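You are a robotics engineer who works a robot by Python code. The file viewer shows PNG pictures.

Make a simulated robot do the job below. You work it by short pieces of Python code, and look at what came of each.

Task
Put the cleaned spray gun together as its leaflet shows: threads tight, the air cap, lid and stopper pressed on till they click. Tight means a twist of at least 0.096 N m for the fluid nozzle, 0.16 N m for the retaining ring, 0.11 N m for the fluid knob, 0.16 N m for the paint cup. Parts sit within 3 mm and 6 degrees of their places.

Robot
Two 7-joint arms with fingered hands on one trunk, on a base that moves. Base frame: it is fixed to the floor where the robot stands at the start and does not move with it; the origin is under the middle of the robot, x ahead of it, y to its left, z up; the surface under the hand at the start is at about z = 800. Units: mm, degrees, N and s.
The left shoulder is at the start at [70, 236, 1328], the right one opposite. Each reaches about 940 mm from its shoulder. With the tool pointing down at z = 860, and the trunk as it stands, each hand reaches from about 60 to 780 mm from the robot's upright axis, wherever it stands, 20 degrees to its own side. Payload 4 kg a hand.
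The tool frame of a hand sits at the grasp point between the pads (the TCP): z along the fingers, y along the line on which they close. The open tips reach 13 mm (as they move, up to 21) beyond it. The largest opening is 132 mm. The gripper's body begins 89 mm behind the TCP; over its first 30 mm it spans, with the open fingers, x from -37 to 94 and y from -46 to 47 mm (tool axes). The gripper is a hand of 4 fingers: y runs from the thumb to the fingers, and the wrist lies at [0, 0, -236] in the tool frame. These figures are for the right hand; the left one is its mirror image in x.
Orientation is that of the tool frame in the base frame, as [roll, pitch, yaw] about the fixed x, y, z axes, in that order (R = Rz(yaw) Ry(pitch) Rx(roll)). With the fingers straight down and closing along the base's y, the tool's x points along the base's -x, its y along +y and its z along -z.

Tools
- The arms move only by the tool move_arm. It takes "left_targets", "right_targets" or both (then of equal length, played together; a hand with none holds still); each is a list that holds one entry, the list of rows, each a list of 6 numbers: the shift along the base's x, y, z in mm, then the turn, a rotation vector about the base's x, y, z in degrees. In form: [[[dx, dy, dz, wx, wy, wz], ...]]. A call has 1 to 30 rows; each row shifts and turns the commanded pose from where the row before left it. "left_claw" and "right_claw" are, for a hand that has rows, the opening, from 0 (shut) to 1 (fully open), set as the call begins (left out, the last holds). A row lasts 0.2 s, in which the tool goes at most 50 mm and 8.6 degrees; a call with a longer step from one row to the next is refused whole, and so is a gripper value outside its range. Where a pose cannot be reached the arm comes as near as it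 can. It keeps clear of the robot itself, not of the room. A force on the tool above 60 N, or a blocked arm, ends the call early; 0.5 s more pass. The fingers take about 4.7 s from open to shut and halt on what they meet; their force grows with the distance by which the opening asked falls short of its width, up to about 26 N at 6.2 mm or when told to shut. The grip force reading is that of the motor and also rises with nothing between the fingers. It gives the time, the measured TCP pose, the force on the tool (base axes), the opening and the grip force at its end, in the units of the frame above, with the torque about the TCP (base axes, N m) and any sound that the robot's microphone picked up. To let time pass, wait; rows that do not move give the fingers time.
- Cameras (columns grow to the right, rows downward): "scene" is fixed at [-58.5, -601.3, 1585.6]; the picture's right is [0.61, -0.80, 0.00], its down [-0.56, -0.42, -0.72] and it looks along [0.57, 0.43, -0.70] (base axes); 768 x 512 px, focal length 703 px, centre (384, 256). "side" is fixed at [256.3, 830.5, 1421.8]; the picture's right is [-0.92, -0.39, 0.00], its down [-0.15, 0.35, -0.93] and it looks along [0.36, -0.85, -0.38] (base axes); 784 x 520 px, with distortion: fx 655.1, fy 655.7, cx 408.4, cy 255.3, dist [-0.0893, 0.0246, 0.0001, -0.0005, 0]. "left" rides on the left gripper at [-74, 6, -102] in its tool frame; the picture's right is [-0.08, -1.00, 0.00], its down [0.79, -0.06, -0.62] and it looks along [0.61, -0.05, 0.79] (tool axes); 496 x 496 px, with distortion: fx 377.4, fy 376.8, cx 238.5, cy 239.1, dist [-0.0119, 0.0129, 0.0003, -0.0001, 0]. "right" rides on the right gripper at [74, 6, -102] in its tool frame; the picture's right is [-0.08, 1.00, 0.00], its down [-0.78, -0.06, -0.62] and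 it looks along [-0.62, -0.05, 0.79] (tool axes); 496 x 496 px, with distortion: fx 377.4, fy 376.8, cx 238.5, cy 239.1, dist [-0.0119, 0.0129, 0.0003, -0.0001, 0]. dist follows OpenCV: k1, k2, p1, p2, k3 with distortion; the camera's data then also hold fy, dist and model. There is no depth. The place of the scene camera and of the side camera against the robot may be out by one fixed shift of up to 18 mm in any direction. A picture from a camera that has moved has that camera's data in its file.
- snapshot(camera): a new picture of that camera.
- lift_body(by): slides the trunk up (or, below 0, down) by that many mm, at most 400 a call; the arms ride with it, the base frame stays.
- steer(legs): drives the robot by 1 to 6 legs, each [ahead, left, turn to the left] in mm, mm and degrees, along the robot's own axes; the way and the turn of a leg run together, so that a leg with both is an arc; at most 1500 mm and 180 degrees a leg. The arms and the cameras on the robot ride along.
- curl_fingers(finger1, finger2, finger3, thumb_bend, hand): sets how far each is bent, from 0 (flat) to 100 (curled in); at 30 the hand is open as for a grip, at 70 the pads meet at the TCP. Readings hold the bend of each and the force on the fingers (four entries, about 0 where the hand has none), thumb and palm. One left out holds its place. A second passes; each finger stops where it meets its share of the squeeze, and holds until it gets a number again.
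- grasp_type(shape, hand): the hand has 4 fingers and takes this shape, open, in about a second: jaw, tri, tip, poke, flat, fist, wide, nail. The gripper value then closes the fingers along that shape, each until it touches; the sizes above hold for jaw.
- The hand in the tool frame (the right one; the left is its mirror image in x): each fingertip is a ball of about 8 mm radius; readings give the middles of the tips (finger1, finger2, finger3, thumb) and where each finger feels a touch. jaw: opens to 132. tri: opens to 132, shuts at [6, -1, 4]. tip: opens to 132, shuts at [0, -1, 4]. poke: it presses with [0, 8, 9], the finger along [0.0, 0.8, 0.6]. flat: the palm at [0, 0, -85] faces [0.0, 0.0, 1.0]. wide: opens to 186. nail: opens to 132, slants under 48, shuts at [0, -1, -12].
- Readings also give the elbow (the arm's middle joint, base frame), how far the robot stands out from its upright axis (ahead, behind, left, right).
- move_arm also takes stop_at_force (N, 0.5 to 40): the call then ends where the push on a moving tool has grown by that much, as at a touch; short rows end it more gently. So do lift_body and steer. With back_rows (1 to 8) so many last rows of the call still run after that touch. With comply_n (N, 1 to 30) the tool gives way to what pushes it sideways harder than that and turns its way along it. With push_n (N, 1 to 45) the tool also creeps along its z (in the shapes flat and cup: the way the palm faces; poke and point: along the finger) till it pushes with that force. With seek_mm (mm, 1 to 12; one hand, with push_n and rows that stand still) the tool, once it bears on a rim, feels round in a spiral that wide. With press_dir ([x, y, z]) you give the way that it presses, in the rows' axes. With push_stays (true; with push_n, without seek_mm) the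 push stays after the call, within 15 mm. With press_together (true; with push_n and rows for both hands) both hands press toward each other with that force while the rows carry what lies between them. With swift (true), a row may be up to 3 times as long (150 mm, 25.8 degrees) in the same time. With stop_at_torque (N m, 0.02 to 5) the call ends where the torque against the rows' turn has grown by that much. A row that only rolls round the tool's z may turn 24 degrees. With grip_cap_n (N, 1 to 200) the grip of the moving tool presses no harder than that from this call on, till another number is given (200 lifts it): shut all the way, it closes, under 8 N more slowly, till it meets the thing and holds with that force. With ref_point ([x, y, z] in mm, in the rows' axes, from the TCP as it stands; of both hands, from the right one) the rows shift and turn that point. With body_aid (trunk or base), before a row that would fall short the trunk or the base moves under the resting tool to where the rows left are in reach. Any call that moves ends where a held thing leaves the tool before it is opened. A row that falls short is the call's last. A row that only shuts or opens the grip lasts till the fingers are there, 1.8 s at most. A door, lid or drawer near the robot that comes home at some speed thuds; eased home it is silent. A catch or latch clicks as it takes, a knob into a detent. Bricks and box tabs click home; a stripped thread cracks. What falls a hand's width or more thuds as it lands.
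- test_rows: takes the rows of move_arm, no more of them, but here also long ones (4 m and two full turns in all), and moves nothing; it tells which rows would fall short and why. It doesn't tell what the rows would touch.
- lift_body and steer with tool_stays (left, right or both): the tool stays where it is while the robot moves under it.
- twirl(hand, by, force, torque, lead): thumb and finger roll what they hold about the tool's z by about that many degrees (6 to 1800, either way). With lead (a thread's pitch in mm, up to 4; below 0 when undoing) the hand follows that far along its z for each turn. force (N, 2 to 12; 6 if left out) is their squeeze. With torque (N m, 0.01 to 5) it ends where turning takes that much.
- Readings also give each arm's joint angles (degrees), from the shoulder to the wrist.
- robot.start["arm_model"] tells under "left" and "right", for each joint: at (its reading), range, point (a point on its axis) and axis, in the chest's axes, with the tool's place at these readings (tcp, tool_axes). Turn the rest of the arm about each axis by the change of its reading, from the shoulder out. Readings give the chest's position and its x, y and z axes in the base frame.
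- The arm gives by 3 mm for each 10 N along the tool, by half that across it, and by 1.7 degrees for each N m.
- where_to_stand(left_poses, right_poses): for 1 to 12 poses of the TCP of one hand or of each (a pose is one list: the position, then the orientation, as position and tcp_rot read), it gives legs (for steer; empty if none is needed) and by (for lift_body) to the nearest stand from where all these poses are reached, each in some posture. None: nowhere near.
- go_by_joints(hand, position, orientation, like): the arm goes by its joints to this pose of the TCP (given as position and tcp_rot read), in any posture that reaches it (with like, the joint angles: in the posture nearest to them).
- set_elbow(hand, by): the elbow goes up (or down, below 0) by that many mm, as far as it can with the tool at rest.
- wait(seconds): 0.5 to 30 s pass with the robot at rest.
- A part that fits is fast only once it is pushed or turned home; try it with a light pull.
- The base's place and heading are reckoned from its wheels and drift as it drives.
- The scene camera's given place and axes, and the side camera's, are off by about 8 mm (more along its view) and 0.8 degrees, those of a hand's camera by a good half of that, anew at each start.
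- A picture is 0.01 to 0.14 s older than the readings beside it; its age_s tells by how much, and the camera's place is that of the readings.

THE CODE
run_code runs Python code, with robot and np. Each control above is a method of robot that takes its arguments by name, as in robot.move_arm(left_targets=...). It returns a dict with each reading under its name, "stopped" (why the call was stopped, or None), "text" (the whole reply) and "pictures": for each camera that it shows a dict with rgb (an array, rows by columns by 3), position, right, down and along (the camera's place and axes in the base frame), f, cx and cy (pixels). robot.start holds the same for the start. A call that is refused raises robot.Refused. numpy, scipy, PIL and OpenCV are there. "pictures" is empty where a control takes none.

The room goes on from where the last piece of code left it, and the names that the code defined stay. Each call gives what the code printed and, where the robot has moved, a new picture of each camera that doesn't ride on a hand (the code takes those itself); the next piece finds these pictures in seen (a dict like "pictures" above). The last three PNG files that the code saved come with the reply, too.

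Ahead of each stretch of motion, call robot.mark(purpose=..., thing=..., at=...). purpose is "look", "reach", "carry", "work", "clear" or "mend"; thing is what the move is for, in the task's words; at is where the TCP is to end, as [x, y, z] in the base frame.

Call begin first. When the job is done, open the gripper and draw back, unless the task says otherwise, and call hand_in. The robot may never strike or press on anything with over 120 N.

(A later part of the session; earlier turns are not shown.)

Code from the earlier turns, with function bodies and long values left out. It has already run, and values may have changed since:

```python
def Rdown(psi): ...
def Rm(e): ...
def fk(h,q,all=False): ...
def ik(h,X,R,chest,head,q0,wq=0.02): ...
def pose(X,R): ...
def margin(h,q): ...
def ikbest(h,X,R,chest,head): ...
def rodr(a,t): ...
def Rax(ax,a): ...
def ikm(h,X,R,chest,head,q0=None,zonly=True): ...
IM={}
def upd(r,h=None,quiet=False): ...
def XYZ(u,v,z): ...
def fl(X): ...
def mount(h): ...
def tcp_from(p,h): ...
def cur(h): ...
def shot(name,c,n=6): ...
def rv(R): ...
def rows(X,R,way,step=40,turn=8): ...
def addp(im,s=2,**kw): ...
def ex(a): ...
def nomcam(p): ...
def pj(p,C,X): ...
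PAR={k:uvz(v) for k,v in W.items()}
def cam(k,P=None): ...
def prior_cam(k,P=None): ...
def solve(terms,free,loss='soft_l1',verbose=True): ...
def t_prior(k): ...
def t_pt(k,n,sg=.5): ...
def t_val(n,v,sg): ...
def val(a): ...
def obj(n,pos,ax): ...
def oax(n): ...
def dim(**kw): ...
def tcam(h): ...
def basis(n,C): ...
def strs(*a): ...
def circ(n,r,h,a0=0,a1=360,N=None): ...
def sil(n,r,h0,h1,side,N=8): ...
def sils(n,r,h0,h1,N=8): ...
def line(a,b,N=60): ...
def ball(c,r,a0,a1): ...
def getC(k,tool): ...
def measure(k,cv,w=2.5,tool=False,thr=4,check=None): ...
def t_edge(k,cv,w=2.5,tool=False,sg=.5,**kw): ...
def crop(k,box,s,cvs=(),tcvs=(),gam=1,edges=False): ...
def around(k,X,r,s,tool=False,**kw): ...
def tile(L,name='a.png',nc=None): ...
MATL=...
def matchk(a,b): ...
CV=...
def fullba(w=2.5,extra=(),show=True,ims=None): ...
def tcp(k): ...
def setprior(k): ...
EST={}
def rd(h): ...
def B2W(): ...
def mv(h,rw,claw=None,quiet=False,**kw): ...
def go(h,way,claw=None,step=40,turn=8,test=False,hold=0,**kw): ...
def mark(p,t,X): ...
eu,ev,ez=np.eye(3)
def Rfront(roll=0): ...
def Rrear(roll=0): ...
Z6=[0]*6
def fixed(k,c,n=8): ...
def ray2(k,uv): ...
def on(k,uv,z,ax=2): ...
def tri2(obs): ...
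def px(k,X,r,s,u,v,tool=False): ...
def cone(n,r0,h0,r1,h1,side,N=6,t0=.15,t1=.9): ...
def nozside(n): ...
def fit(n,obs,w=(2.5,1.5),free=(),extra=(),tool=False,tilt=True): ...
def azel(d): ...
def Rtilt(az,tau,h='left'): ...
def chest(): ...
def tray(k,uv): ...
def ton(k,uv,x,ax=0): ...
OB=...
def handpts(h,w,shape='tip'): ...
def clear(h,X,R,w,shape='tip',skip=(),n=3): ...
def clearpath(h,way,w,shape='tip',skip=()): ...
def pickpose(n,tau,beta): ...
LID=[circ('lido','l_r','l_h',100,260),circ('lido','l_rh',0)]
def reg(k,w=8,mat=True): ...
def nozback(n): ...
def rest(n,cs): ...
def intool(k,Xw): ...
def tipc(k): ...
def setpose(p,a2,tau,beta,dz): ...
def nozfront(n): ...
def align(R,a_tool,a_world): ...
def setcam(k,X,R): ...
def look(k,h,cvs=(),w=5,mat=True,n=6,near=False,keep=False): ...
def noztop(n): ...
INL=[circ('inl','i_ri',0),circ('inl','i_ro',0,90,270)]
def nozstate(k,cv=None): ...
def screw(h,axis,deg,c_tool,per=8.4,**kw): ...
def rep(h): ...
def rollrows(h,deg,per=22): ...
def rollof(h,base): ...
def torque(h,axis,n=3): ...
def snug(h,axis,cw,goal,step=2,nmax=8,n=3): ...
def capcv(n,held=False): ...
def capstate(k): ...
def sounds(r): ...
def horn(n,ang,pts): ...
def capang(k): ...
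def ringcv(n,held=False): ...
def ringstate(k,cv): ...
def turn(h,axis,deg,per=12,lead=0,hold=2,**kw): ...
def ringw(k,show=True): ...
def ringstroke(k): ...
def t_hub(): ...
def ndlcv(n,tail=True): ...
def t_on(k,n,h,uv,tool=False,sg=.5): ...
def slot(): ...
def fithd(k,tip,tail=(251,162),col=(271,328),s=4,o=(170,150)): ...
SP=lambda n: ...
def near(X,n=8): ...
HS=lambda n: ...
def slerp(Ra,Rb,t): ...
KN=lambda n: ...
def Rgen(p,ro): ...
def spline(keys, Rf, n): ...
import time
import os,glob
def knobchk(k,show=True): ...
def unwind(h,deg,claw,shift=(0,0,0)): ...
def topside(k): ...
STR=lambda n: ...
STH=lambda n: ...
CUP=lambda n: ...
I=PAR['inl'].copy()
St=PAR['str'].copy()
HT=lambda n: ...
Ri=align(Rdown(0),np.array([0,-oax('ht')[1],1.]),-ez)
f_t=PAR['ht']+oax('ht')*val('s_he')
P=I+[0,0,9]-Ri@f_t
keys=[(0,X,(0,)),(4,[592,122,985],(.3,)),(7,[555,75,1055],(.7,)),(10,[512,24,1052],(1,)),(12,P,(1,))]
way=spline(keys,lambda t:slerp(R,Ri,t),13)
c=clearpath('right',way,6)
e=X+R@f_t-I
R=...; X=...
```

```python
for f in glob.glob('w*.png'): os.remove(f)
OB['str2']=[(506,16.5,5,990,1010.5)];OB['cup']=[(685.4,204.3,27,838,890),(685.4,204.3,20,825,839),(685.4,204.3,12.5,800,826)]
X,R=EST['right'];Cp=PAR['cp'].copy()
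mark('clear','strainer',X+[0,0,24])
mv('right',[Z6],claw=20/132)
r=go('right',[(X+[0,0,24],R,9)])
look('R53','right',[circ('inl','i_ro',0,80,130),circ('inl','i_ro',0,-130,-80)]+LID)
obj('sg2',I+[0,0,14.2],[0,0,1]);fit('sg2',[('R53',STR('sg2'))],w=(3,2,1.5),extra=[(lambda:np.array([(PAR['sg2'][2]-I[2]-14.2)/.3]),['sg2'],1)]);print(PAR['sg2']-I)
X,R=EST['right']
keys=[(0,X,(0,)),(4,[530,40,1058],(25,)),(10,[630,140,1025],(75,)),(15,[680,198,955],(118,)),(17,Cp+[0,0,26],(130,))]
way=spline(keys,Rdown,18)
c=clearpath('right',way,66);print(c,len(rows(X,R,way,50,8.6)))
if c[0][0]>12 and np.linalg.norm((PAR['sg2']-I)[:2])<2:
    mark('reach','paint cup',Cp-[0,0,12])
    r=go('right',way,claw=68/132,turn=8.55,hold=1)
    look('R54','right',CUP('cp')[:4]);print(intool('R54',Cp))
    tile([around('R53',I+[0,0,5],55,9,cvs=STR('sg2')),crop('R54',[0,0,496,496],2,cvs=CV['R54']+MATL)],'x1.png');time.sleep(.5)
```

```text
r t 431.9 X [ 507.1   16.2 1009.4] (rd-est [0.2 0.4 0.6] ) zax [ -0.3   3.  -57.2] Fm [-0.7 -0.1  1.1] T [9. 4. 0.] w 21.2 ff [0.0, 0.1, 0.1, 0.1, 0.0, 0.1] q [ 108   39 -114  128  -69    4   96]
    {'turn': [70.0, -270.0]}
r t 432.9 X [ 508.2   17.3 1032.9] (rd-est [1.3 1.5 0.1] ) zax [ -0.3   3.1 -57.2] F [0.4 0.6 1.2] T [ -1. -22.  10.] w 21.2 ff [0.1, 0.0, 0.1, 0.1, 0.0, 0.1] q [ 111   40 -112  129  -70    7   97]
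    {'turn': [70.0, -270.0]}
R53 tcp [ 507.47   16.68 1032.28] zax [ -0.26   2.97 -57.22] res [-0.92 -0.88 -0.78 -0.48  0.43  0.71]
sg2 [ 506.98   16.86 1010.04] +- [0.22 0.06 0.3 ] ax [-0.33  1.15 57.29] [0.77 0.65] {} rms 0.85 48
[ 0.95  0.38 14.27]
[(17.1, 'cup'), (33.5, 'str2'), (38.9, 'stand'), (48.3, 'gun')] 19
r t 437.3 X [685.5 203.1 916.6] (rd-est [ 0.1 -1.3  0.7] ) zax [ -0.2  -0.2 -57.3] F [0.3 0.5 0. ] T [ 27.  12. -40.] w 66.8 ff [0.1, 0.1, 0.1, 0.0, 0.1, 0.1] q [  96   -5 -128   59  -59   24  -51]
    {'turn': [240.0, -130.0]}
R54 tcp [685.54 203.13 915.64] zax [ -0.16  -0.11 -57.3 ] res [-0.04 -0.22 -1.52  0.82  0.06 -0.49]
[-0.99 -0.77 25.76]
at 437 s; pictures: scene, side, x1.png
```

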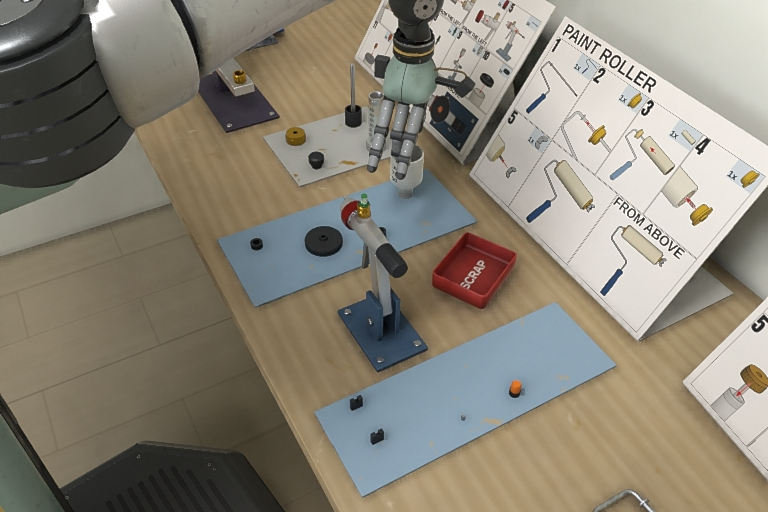

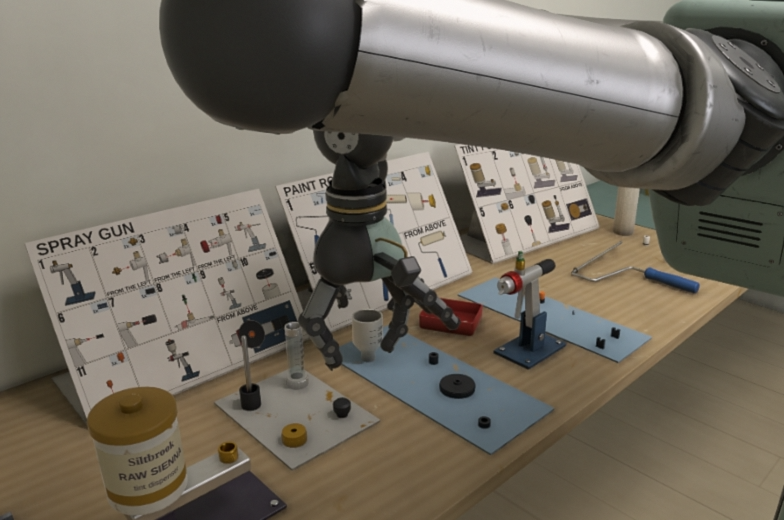

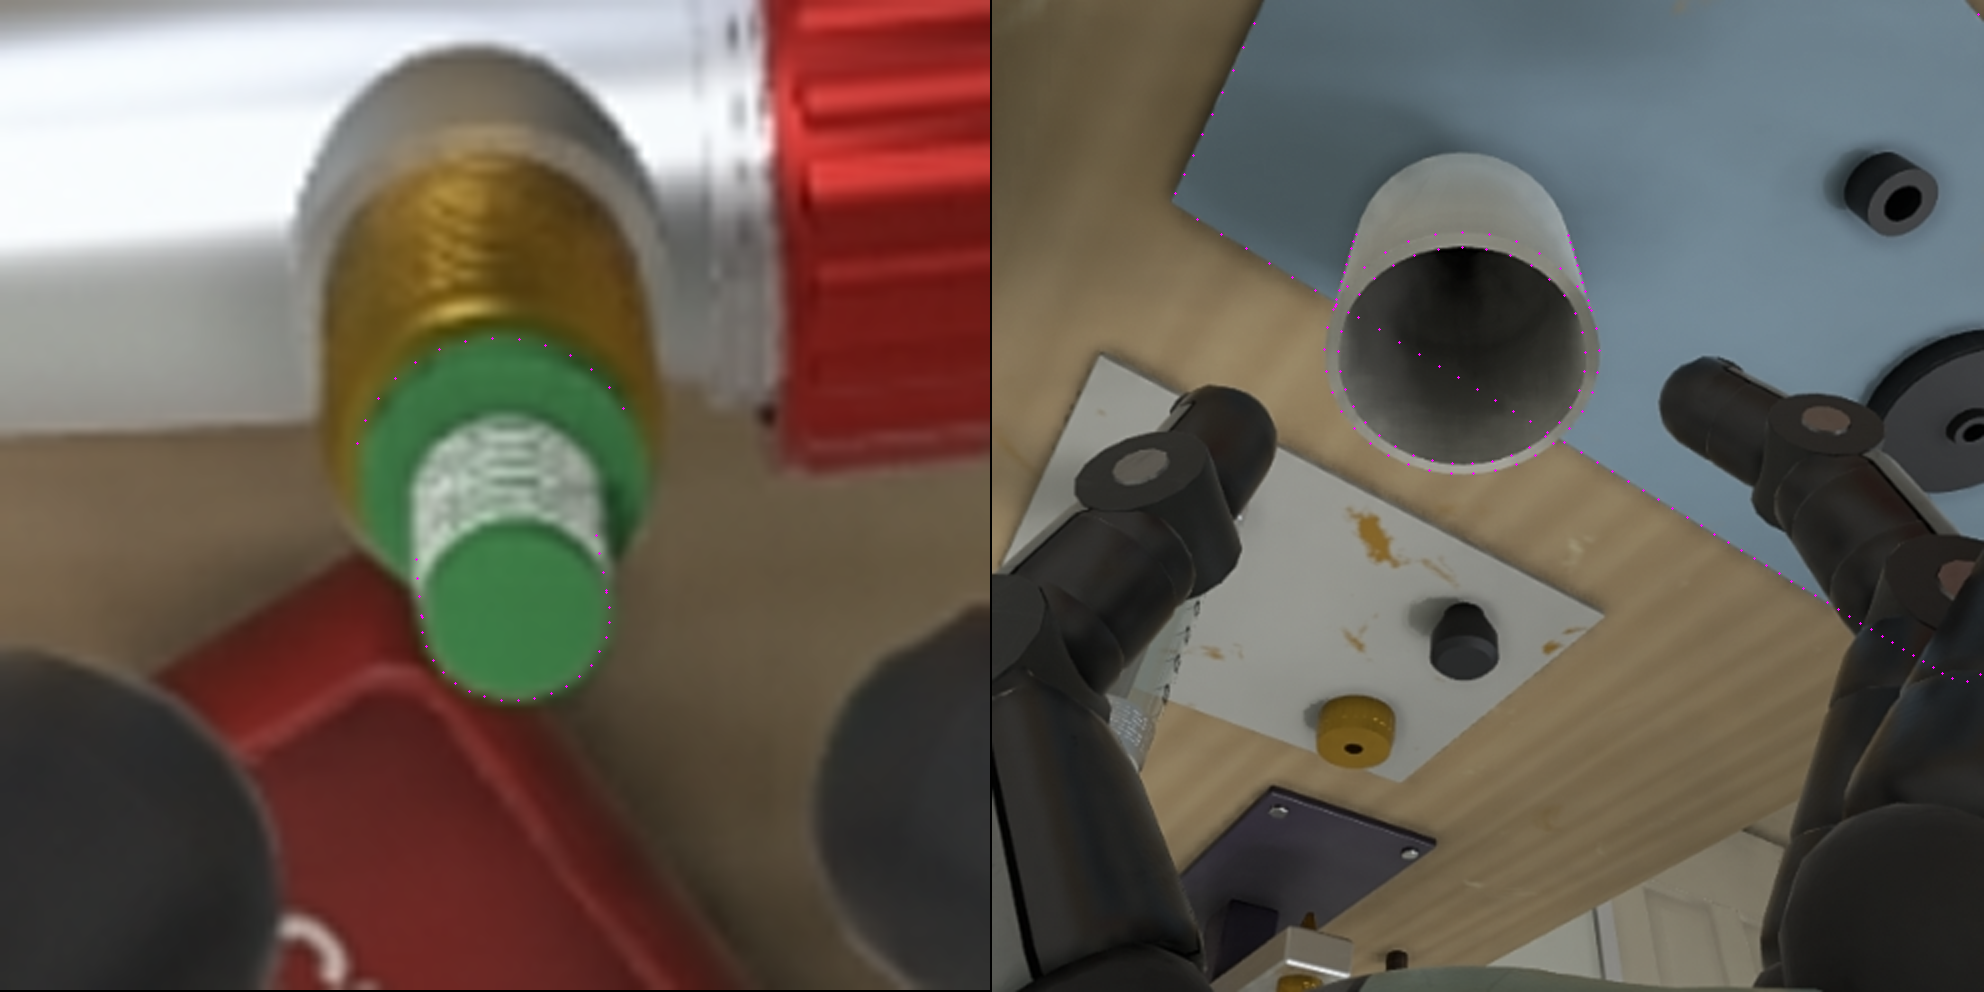

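```python
dim(c_hs=-50)
CU2=lambda n:[circ(n,'c_r',0,90,270),circ(n,'c_ri',0)]+sils(n,'c_r',-45,-5,10)+[circ(n,'c_r','c_hs',-65,65)]
for ww in(5,3,2): solve([t_edge('R54',CU2('cp')[-1],ww)],['c_hs'],verbose=False)
print(val('c_hs'))
Rc=Rdown(130);Pc=Cp-[0,0,14]
r=go('right',[(Pc+[0,0,20],Rc,10),(Pc,Rc,7)],claw=62/132,hold=1)
look('R55','right',CU2('cp'),near=True)
print(intool('R55',Cp),intool('R55',Cp-[0,0,86]),IM['R55']['tips'])
tile([crop('R55',[0,0,496,496],2,cvs=CV['R55']+MATL,tcvs=tipc('R55'))],'x2.png');time.sleep(.5)
```

```text
-49.622712795364876
Traceback (most recent call last):
  File "code17", line 28, in mv
    Xr,Rr=rd(h)
          ~~^^^
  File "code17", line 15, in rd
    X,R=cur(h);X=(X+np.array(S['r'][h+'_position']))/2;R=ex(rv(Rm(S['r'][h+'_tcp_rot'])@R.T)/2)@R
        ~~~^^^
  File "code12", line 8, in cur
    def cur(h): return tcp_from(robot.snapshot(camera=h)['pictures'][h],h)
                       ~~~~~~~~^^^^^^^^^^^^^^^^^^^^^^^^^^^^^^^^^^^^^^^^^^^
  File "code12", line 7, in tcp_from
    t,M=mount(h);R=Rc(p).T@M.T;return np.array(p['position'])-R@t,R
                   ~~^^^
TypeError: 'numpy.ndarray' object is not callable
at 439 s; pictures: scene, side
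```

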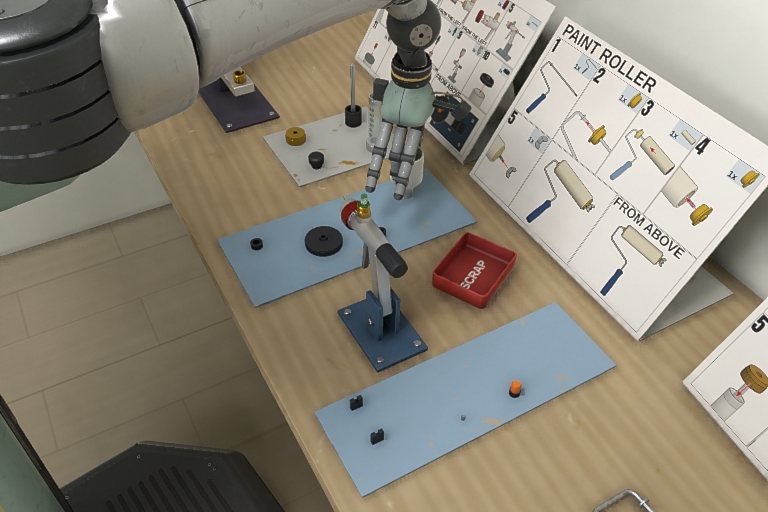

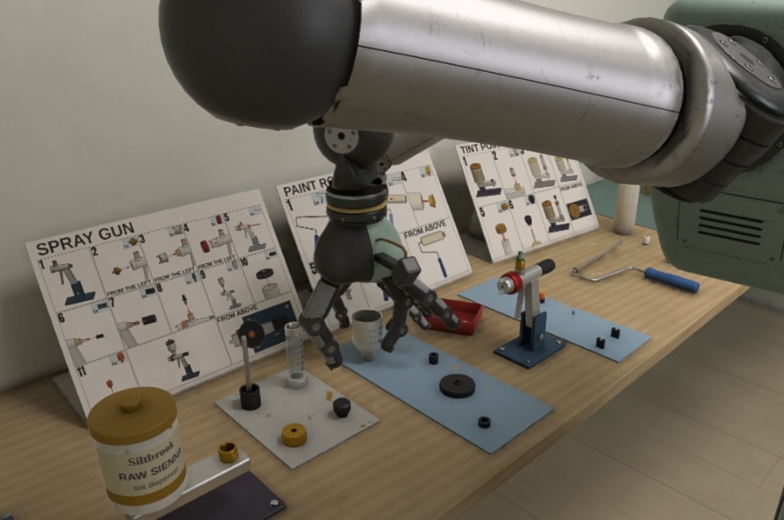

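```python
Rcup=Rc
def Rc(p):
    U,_,Vt=np.linalg.svd(np.array([p['right'],p['down'],p['along']],float));return U@Vt
print(np.abs(tcp_from(IM['R54'],'right')[0]-IM['R54']['X']).max(),np.abs(tcp_from(IM['R54'],'right')[1]-IM['R54']['R']).max())
EST['right']=(Pc,Rcup);rep('right')
look('R55','right',CU2('cp'),near=True)
print(intool('R55',Cp),intool('R55',Cp-[0,0,86]),IM['R55']['tips'])
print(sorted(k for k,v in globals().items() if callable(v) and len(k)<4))
tile([crop('R55',[0,0,496,496],2,cvs=CV['R55']+MATL,tcvs=tipc('R55'))],'x2.png');time.sleep(.5)
```

```text
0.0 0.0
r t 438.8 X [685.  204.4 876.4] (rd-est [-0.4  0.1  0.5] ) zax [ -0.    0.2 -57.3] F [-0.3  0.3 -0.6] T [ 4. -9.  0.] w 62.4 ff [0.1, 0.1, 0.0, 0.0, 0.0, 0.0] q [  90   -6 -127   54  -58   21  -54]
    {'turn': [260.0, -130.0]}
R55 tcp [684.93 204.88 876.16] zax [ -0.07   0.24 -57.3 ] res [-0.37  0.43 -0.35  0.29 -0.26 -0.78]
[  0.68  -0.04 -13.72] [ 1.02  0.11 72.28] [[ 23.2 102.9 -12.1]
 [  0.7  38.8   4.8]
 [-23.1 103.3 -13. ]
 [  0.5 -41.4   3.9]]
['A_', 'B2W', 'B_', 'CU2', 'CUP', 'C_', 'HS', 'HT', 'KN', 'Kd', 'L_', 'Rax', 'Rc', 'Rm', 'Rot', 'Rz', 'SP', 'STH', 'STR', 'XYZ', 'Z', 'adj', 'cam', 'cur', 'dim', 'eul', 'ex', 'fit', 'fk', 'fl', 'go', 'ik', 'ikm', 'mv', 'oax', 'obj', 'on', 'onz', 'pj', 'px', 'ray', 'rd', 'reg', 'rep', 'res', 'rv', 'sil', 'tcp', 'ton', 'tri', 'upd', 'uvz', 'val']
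at 439 s; pictures: x2.png
```

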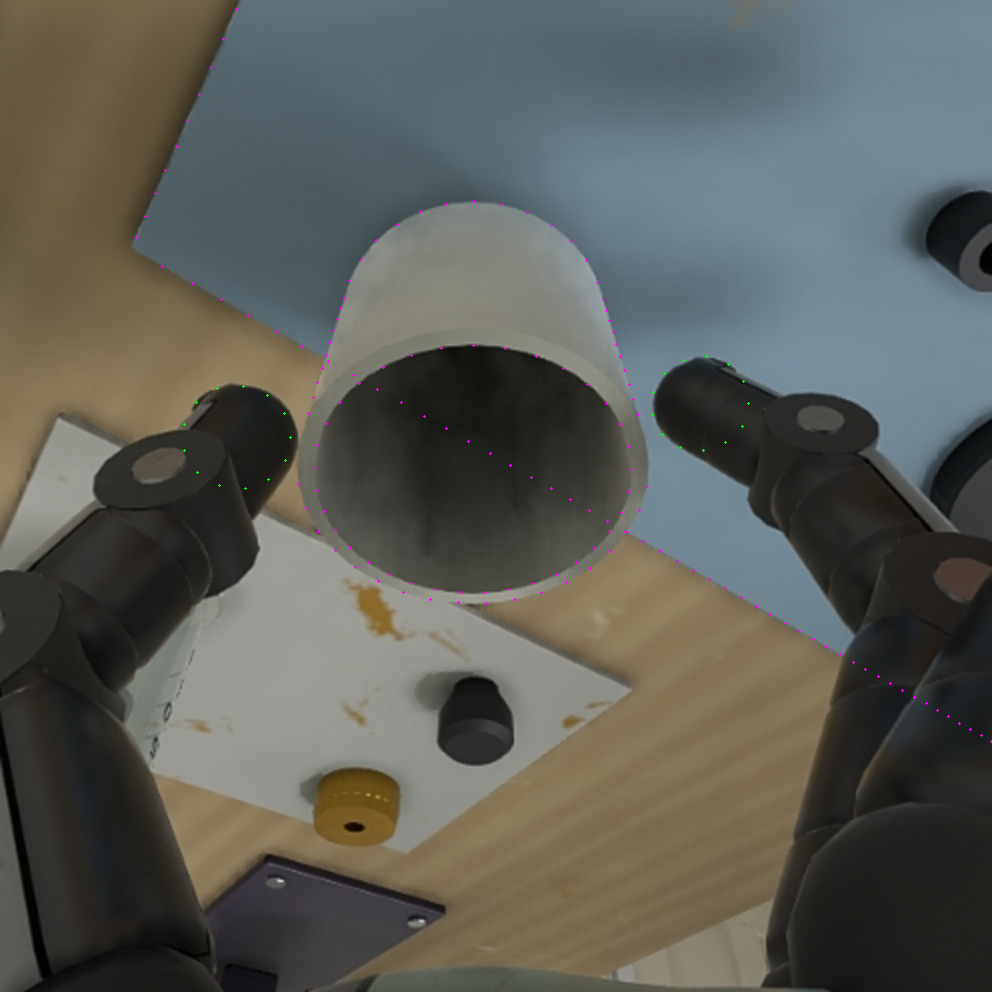

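```python
X,R=EST['right']
r=mv('right',[np.r_[R@[.4,.4,0],0,0,0]]+[Z6]*7,claw=0,grip_cap_n=5)
look('R56','right',[],near=True)
def cupfit(k,zsd=.5):
    fit('hc',[(k,CU2('hc'))],w=(5,3,2,1.5),tool=True,extra=[(lambda:np.array([(PAR['hc'][2]-zc0)/zsd]),['hc'],1)]);f=PAR['hc']+oax('hc')*val('c_h');print('neck in tool',f);return f
zc0=intool('R55',Cp)[2];obj('hc',intool('R55',Cp),[0,0,-1]);cupfit('R55');cupfit('R56')
if r['right_finger forces'][1]>2.5:
    X,R=EST['right'];mark('carry','paint cup',I+[0,0,62])
    r=go('right',[(X+[0,0,12],R,4),(X+[0,0,36],R,8)])
    look('R57','right',[]);f_c=cupfit('R57')
    tile([crop('R57',[0,0,496,496],2,tcvs=CU2('hc'))],'x3.png');time.sleep(.5)
```

```text
r t 441.4 X [683.9 205.4 875. ] (rd-est [-1.   1.1 -1.1] ) zax [ -0.    0.1 -57.3] Fm [-0.1  0.1  0. ] T [  7. -41.  20.] w 48.6 ff [0.0, 4.2, 0.0, 0.0, 4.3, 0.1] q [  90   -6 -127   54  -58   21  -54]
    {'right_touch': [None, [-1.2, 26.3, 4.8], None, [1.1, -27.1, 2.2]], 'turn': [260.0, -130.0]}
R56 tcp [683.9  205.35 875.01] zax [ -0.07   0.14 -57.3 ] res [ 0.   -0.13 -0.07 -0.09  0.33 -0.56]
hc [  0.74  -0.05 -13.75] +- [0.06 0.04 0.08] ax [ -0.05  -0.13 -57.3 ] [0.08 0.1 ] {} rms 0.5 89
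neck in tool [ 0.82  0.15 72.38]
hc [  1.06  -0.57 -15.21] +- [0.06 0.04 0.08] ax [  0.1   -0.17 -57.3 ] [0.08 0.1 ] {} rms 0.54 89
neck in tool [ 0.91 -0.31 70.92]
r t 443.2 X [683.5 206.5 912.4] (rd-est [-0.4  1.2  1.4] ) zax [ -0.    0.2 -57.3] F [ 0.   0.  -0.2] T [ 14.  17. -70.] w 48.6 ff [0.0, 4.3, 0.1, 0.1, 4.4, 0.0] q [  94   -5 -125   58  -61   21  -53]
    {'right_touch': [None, [0.3, 26.4, 4.7], None, [1.3, -26.6, 3.3]], 'turn': [240.0, -130.0]}
R57 tcp [683.55 205.85 912.11] zax [ -0.05   0.17 -57.3 ] res [ 0.07 -0.78 -0.37 -0.62  0.02 -0.15]
hc [  1.06  -0.55 -15.23] +- [0.06 0.04 0.07] ax [  0.07  -0.17 -57.3 ] [0.08 0.1 ] {} rms 0.59 91
neck in tool [ 0.96 -0.3  70.9 ]
at 443 s; pictures: scene, side, x3.png
```

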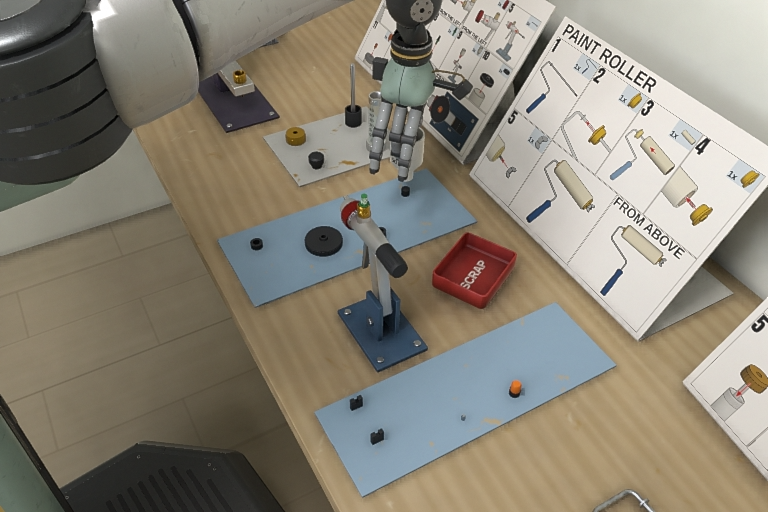

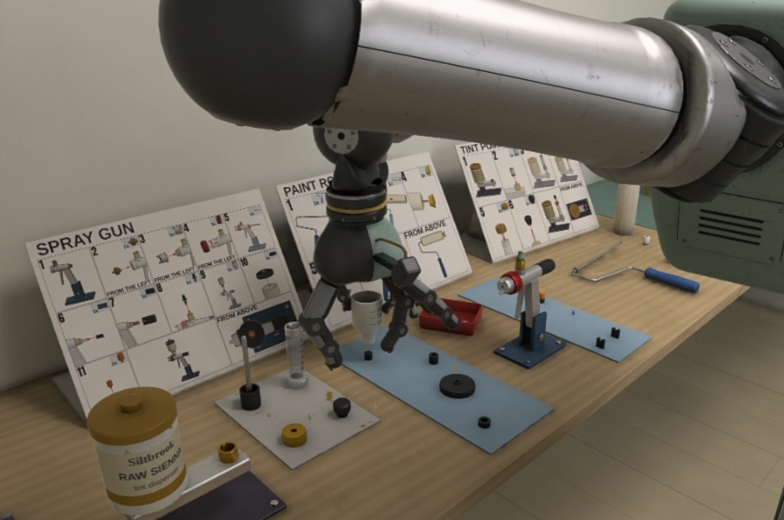

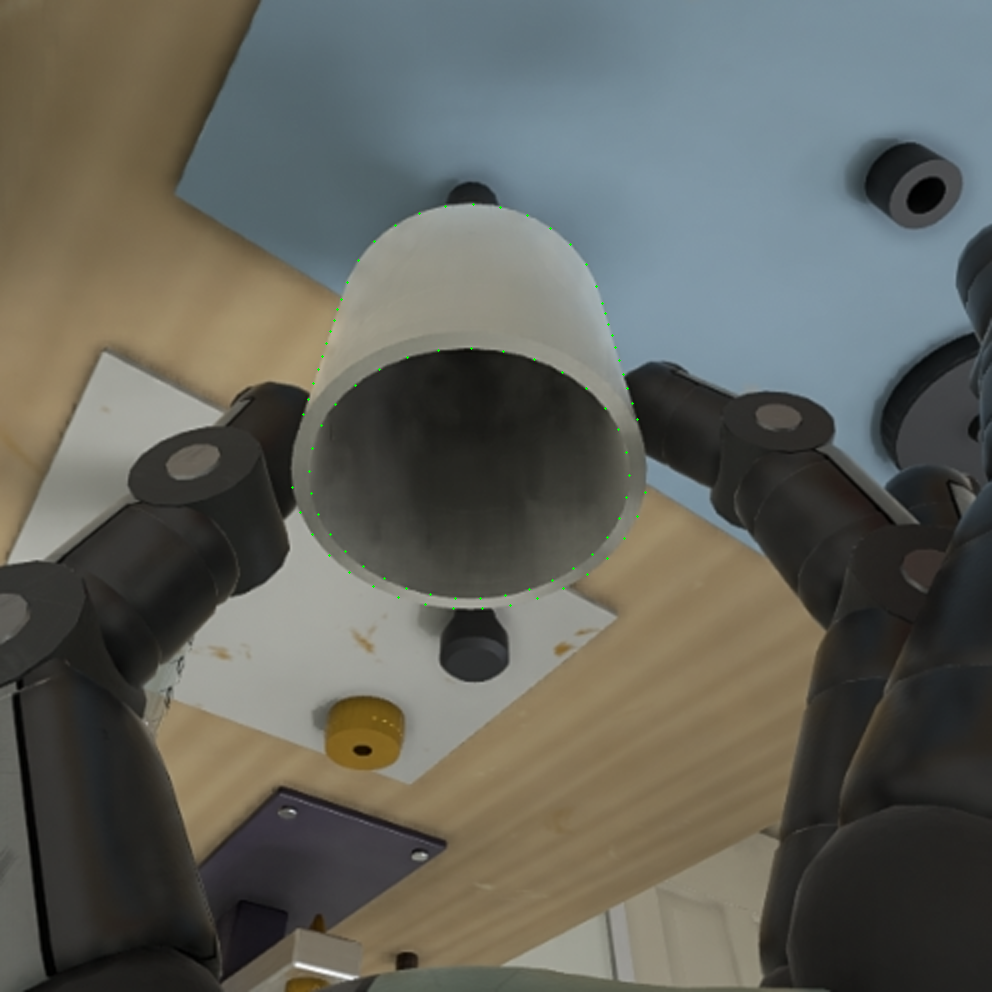

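```python
OB['cup']=[(685.4,204.3,8,800,816)]
X,R=EST['right'];psc=255;P=I+[0,0,22]-Rdown(psc)@f_c
keys=[(0,X,(130,)),(5,[665,180,1020],(160,)),(11,[580,90,1108],(205,)),(16,[512,22,1108],(245,)),(18,P,(psc,))]
way=spline(keys,Rdown,20)
c=clearpath('right',way,50);print(c,len(rows(X,R,way,50,8.6)))
print([(round(np.linalg.norm((w[0]-I)[:2])),round(w[0][2]-70.9-1010)) for w in way[8:]])
r=go('right',way,turn=8.55,hold=1)
look('R58','right',[]);f_c=cupfit('R58')
X,R=EST['right'];print('neck',X+R@f_c-I)
fixed('S16','side');fixed('C16','scene')
tile([crop('R58',[0,0,496,496],2,cvs=MATL+INL,tcvs=CU2('hc')),around('S16',I+[0,0,20],35,14),around('C16',I+[0,0,20],35,14)],'x4.png');time.sleep(.5)
```

```text
[(70.5, 'str2'), (82.3, 'stand'), (84.3, 'syr'), (91.6, 'gun')] 20
[(172, -2), (150, 12), (128, 22), (108, 27), (89, 27), (69, 27), (48, 27), (29, 27), (15, 27), (7, 27), (2, 19), (1, 8)]
r t 447.6 X [ 507.    13.5 1088.9] (rd-est [ 0.9 -2.   0.3] ) zax [ -0.3  -0.2 -57.3] F [ 0.3 -0.1 -0.7] T [ 16. -37.  20.] w 48.6 ff [0.0, 4.3, 0.0, 0.0, 4.3, 0.0] q [ 134   31 -128  130  -57   20 -153]
    {'right_touch': [None, [-1.7, 26.3, 5.0], None, [0.8, -26.9, 2.2]], 'turn': [320.0, -20.0]}
R58 tcp [ 506.94   13.67 1088.91] zax [ -0.29  -0.34 -57.3 ] res [-0.    0.17  0.01  0.17 -0.08 -0.21]
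hc [  1.08  -0.55 -15.24] +- [0.06 0.04 0.07] ax [  0.07  -0.17 -57.3 ] [0.08 0.1 ] {} rms 0.54 87
neck in tool [ 0.97 -0.3  70.89]
neck [ 0.52 -2.2  22.25]
at 448 s; pictures: scene, side
```

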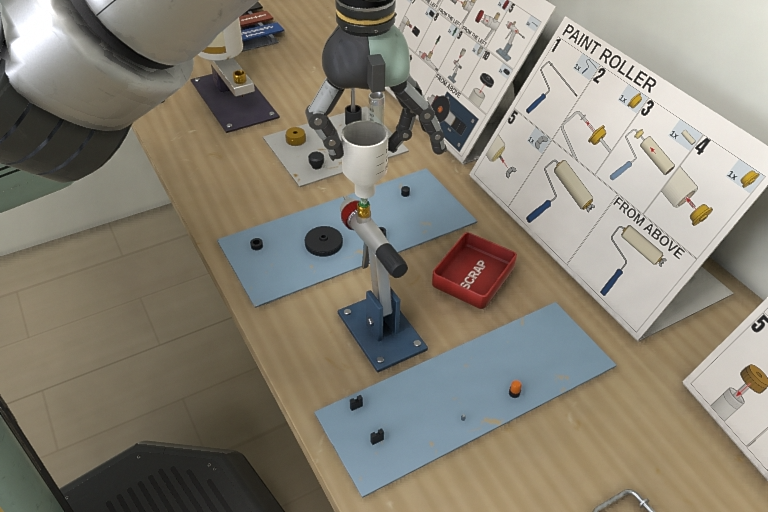

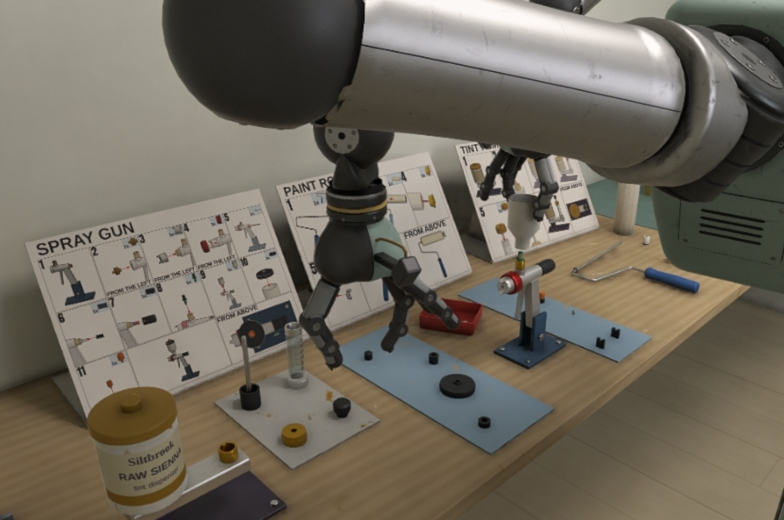

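View /workdir/runs/start0/x4.png

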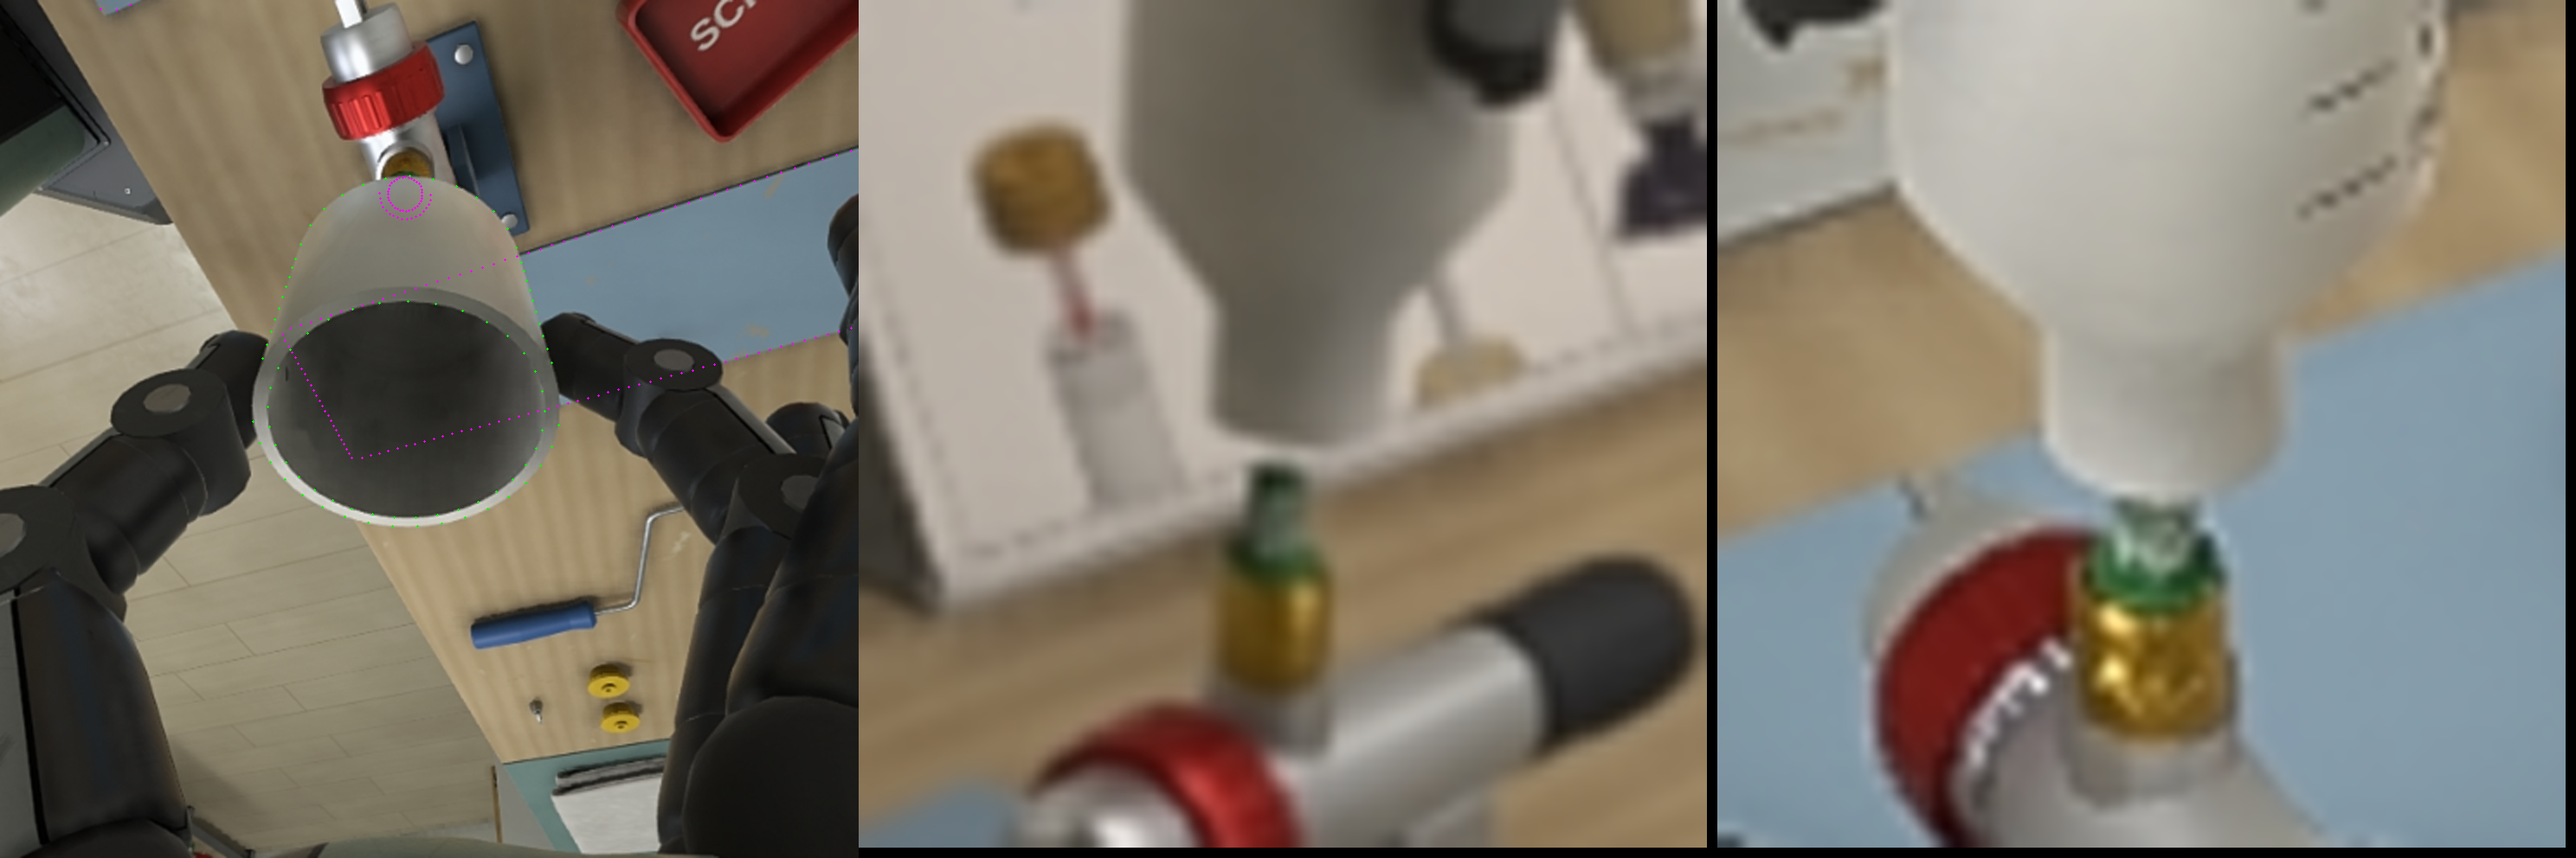

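```python
dim(i_rb=10,i_hb=-14.5,i_rt=8.1)
IB=[circ('inl','i_rt','i_hb',-80,80)]+sils('inl','i_rt',-13,-3,5)
for ww in(4,3,2): solve([t_edge(k,c,ww) for k in('R50','R51','R53') for c in IB],['i_rt','i_hb'],verbose=False)
print(val('i_rt'),val('i_hb'))
obj('i2',I,[0,0,1]);fit('i2',[(k,sils('i2','i_rt',-13,-3,12)) for k in('S16','C16')],w=(2,1.5,1),tilt=False,extra=[(lambda:np.array([(PAR['i2'][2]-I[2])/.01]),['i2'],1)])
def neckfix(ks,guess):
    obj('c2',guess+[0,0,86.1]+(PAR['i2']-I),[0,0,1]);z0=PAR['c2'][2]
    cv=sils('c2','c_rn',-84,-72,12)+sils('c2','c_r',-47,-35,8)
    fit('c2',[(k,cv) for k in ks],w=(2.5,1.5,1),tilt=False,extra=[(lambda:np.array([(PAR['c2'][2]-z0)/.01]),['c2'],1)]);print('fixed cams: neck - inlet',(PAR['c2']-PAR['i2'])[:2]);return cv
X,R=EST['right'];cv=neckfix(('S16','C16'),X+R@f_c)
CV['R58']=IB[:1];setprior('R58');reg('R58',4);X,R=EST['right'];print('neck',X+R@f_c-I)
cv+=sils('i2','i_rt',-13,-3,12)
tile([around('R58',I-[0,0,12],30,10,cvs=IB),around('S16',I+[0,0,20],30,10,cvs=cv),around('C16',I+[0,0,20],30,10,cvs=cv)],'x5.png');time.sleep(.5)
```

```text
8.006487221899812 -15.212635323452457
i2 [505.69  16.83 995.77] +- [0.13 0.22 0.01] ax [ 0.   0.  57.3] None {} rms 0.38 51
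c2 [ 506.2    14.48 1104.12] +- [0.11 0.19 0.01] ax [ 0.   0.  57.3] None {} rms 0.65 75
fixed cams: neck - inlet [ 0.51 -2.35]
R58 tcp [ 506.8    13.63 1088.95] zax [ -0.3   -0.33 -57.3 ] res [-0.15  0.08  0.07  0.24  0.03 -0.29]
neck [ 0.36 -2.24 22.29]
at 448 s; pictures: x5.png
```

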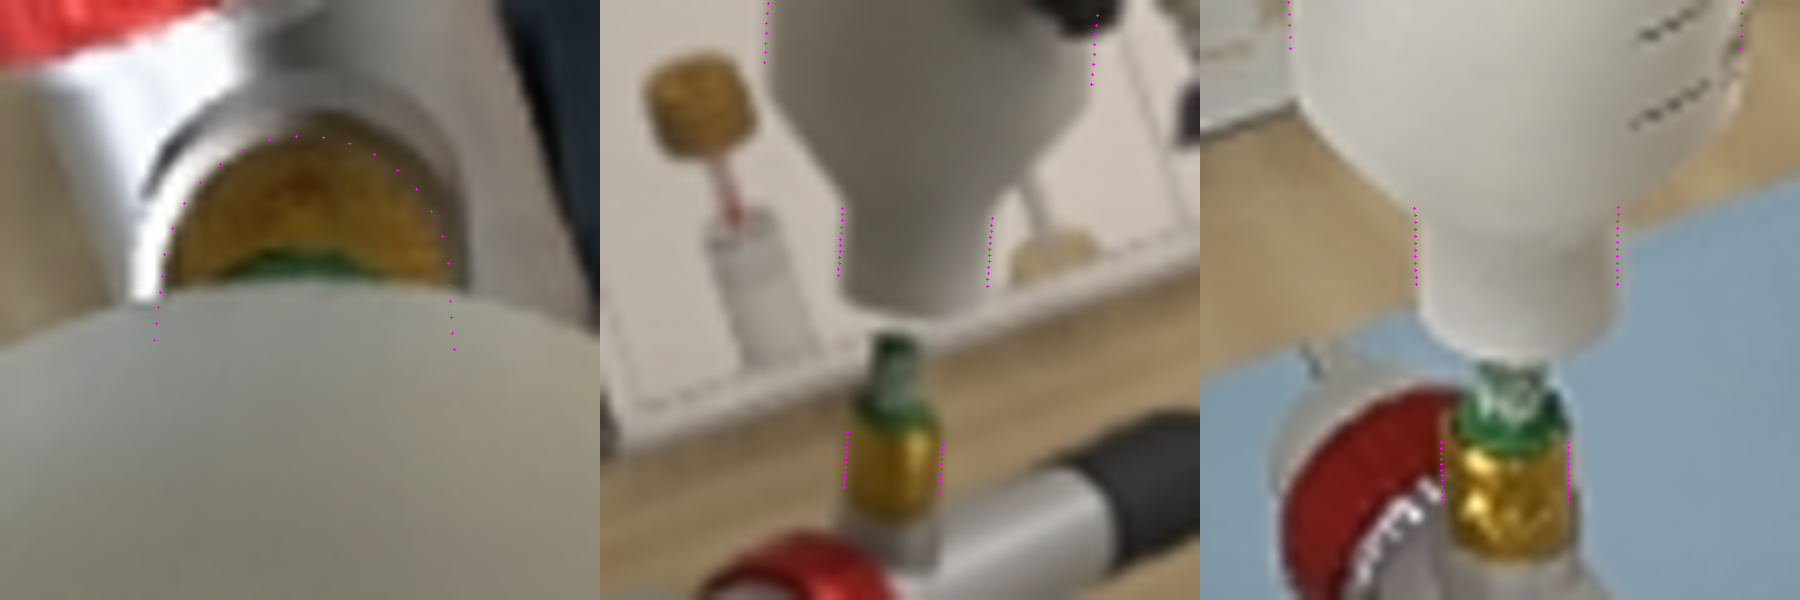

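```python
Rv=Rdown(psc);P=I+[0.1,-0.2,0]-Rv@f_c
r=go('right',[(P+[0,0,17],Rv,3),(P+[0,0,5],Rv,3)],hold=1,stop_at_force=2.5)
look('R59','right',[],near=True);f_c=cupfit('R59')
X,R=EST['right'];e1=X+R@f_c-I;print('neck',e1)
fixed('S17','side');fixed('C17','scene');cv=neckfix(('S17','C17'),X+R@f_c)+sils('i2','i_rt',-13,-3,12)
tile([around('S17',I+[0,0,12],30,10,cvs=cv),around('C17',I+[0,0,12],30,10,cvs=cv)],'x6.png');time.sleep(.5)
```

```text
r t 449.2 X [ 506.6   15.  1072.1] (rd-est [ 0.4 -0.2  0.4] ) zax [ -0.1   0.2 -57.3] F [-0.2 -1.  -0.4] T [-9. -4.  0.] w 48.6 ff [0.0, 4.3, 0.1, 0.0, 4.3, 0.0] q [ 132   31 -129  130  -56   17 -153]
    {'right_touch': [None, [-0.7, 25.7, 5.0], None, [1.6, -27.5, 3.0]], 'turn': [320.0, -20.0]}
R59 tcp [ 506.68   15.26 1072.18] zax [ -0.03   0.1  -57.3 ] res [ 0.12  0.28  0.14  0.07 -0.15 -0.11]
hc [  1.08  -0.55 -15.23] +- [0.06 0.04 0.07] ax [  0.07  -0.17 -57.3 ] [0.08 0.1 ] {} rms 0.52 87
neck in tool [ 0.97 -0.29 70.9 ]
neck [ 0.58 -0.09  5.52]
c2 [ 506.66   16.99 1087.39] +- [0.11 0.19 0.01] ax [ 0.   0.  57.3] None {} rms 0.7 76
fixed cams: neck - inlet [0.97 0.16]
at 449 s; pictures: scene, side, x6.png
```

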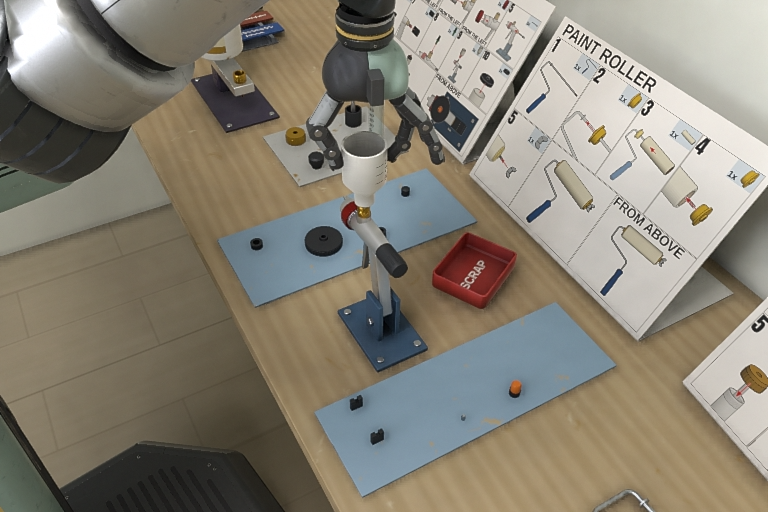

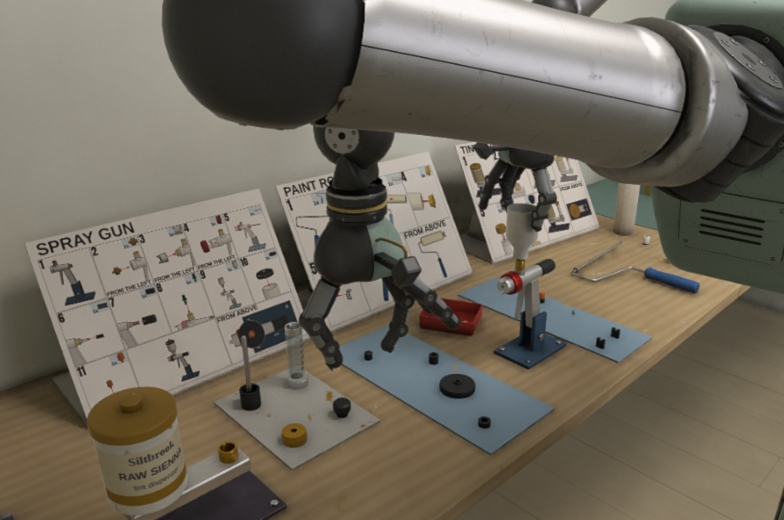

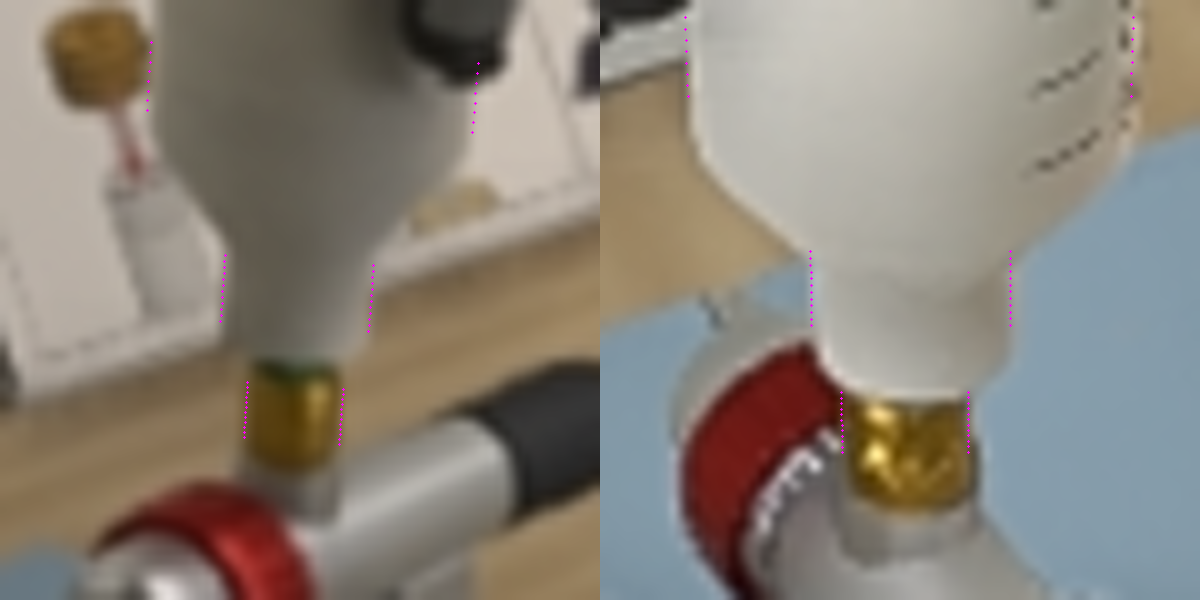

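```python
X,R=EST['right'];mark('work','paint cup',X-[0,0,20])
r=go('right',[(X+[-0.6,0,-4],R,1.4),(X+[-0.6,0,-19],R,1.25)],hold=2,stop_at_force=2.5)
print(sounds(r))
look('R60','right',[],near=True);f_c=cupfit('R60')
X,R=EST['right'];e1=X+R@f_c-I;print('neck',e1,'rim',X+R@PAR['hc']-I)
fixed('S18','side');fixed('C18','scene');cv=neckfix(('S18','C18'),X+R@f_c)
tile([around('S18',I+[0,0,2],30,10,cvs=cv),around('C18',I+[0,0,2],30,10,cvs=cv)],'x7.png');time.sleep(.5)
```

```text
r t 452.2 X [ 505.4   15.5 1059.8] (rd-est [0. 0. 0.] ) zax [ -0.1   0.2 -57.3] F [-1.5  0.2  0.1] T [-4.  9. 20.] w 48.8 ff [0.1, 4.3, 0.1, 0.0, 5.3, 0.0] q [ 130   31 -130  130  -56   15 -153]
  STOP stopped in row 12 (right hand): the force on the tool changed by as much as was asked; the commanded pose now lies on the row's line, as far along as the tool got {'right_touch': [None, [-0.6, 25.8, 5.1], None, [1.0, -26.7, 2.8]], 'turn': [320.0, -20.0]}
{}
R60 tcp [ 505.52   15.56 1059.98] zax [  0.02   0.11 -57.3 ] res [ 0.13  0.12  0.28 -0.17 -0.14 -0.18]
hc [  0.91  -0.41 -15.4 ] +- [0.06 0.04 0.07] ax [  0.15  -0.12 -57.3 ] [0.08 0.1 ] {} rms 0.56 87
neck in tool [ 0.69 -0.23 70.72]
neck [-0.53 -0.06 -6.51] rim [-0.67  0.04 79.61]
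c2 [ 505.57   16.21 1075.36] +- [0.12 0.21 0.01] ax [ 0.   0.  57.3] None {} rms 0.71 72
fixed cams: neck - inlet [-0.13 -0.62]
at 452 s; pictures: scene, side, x7.png
```

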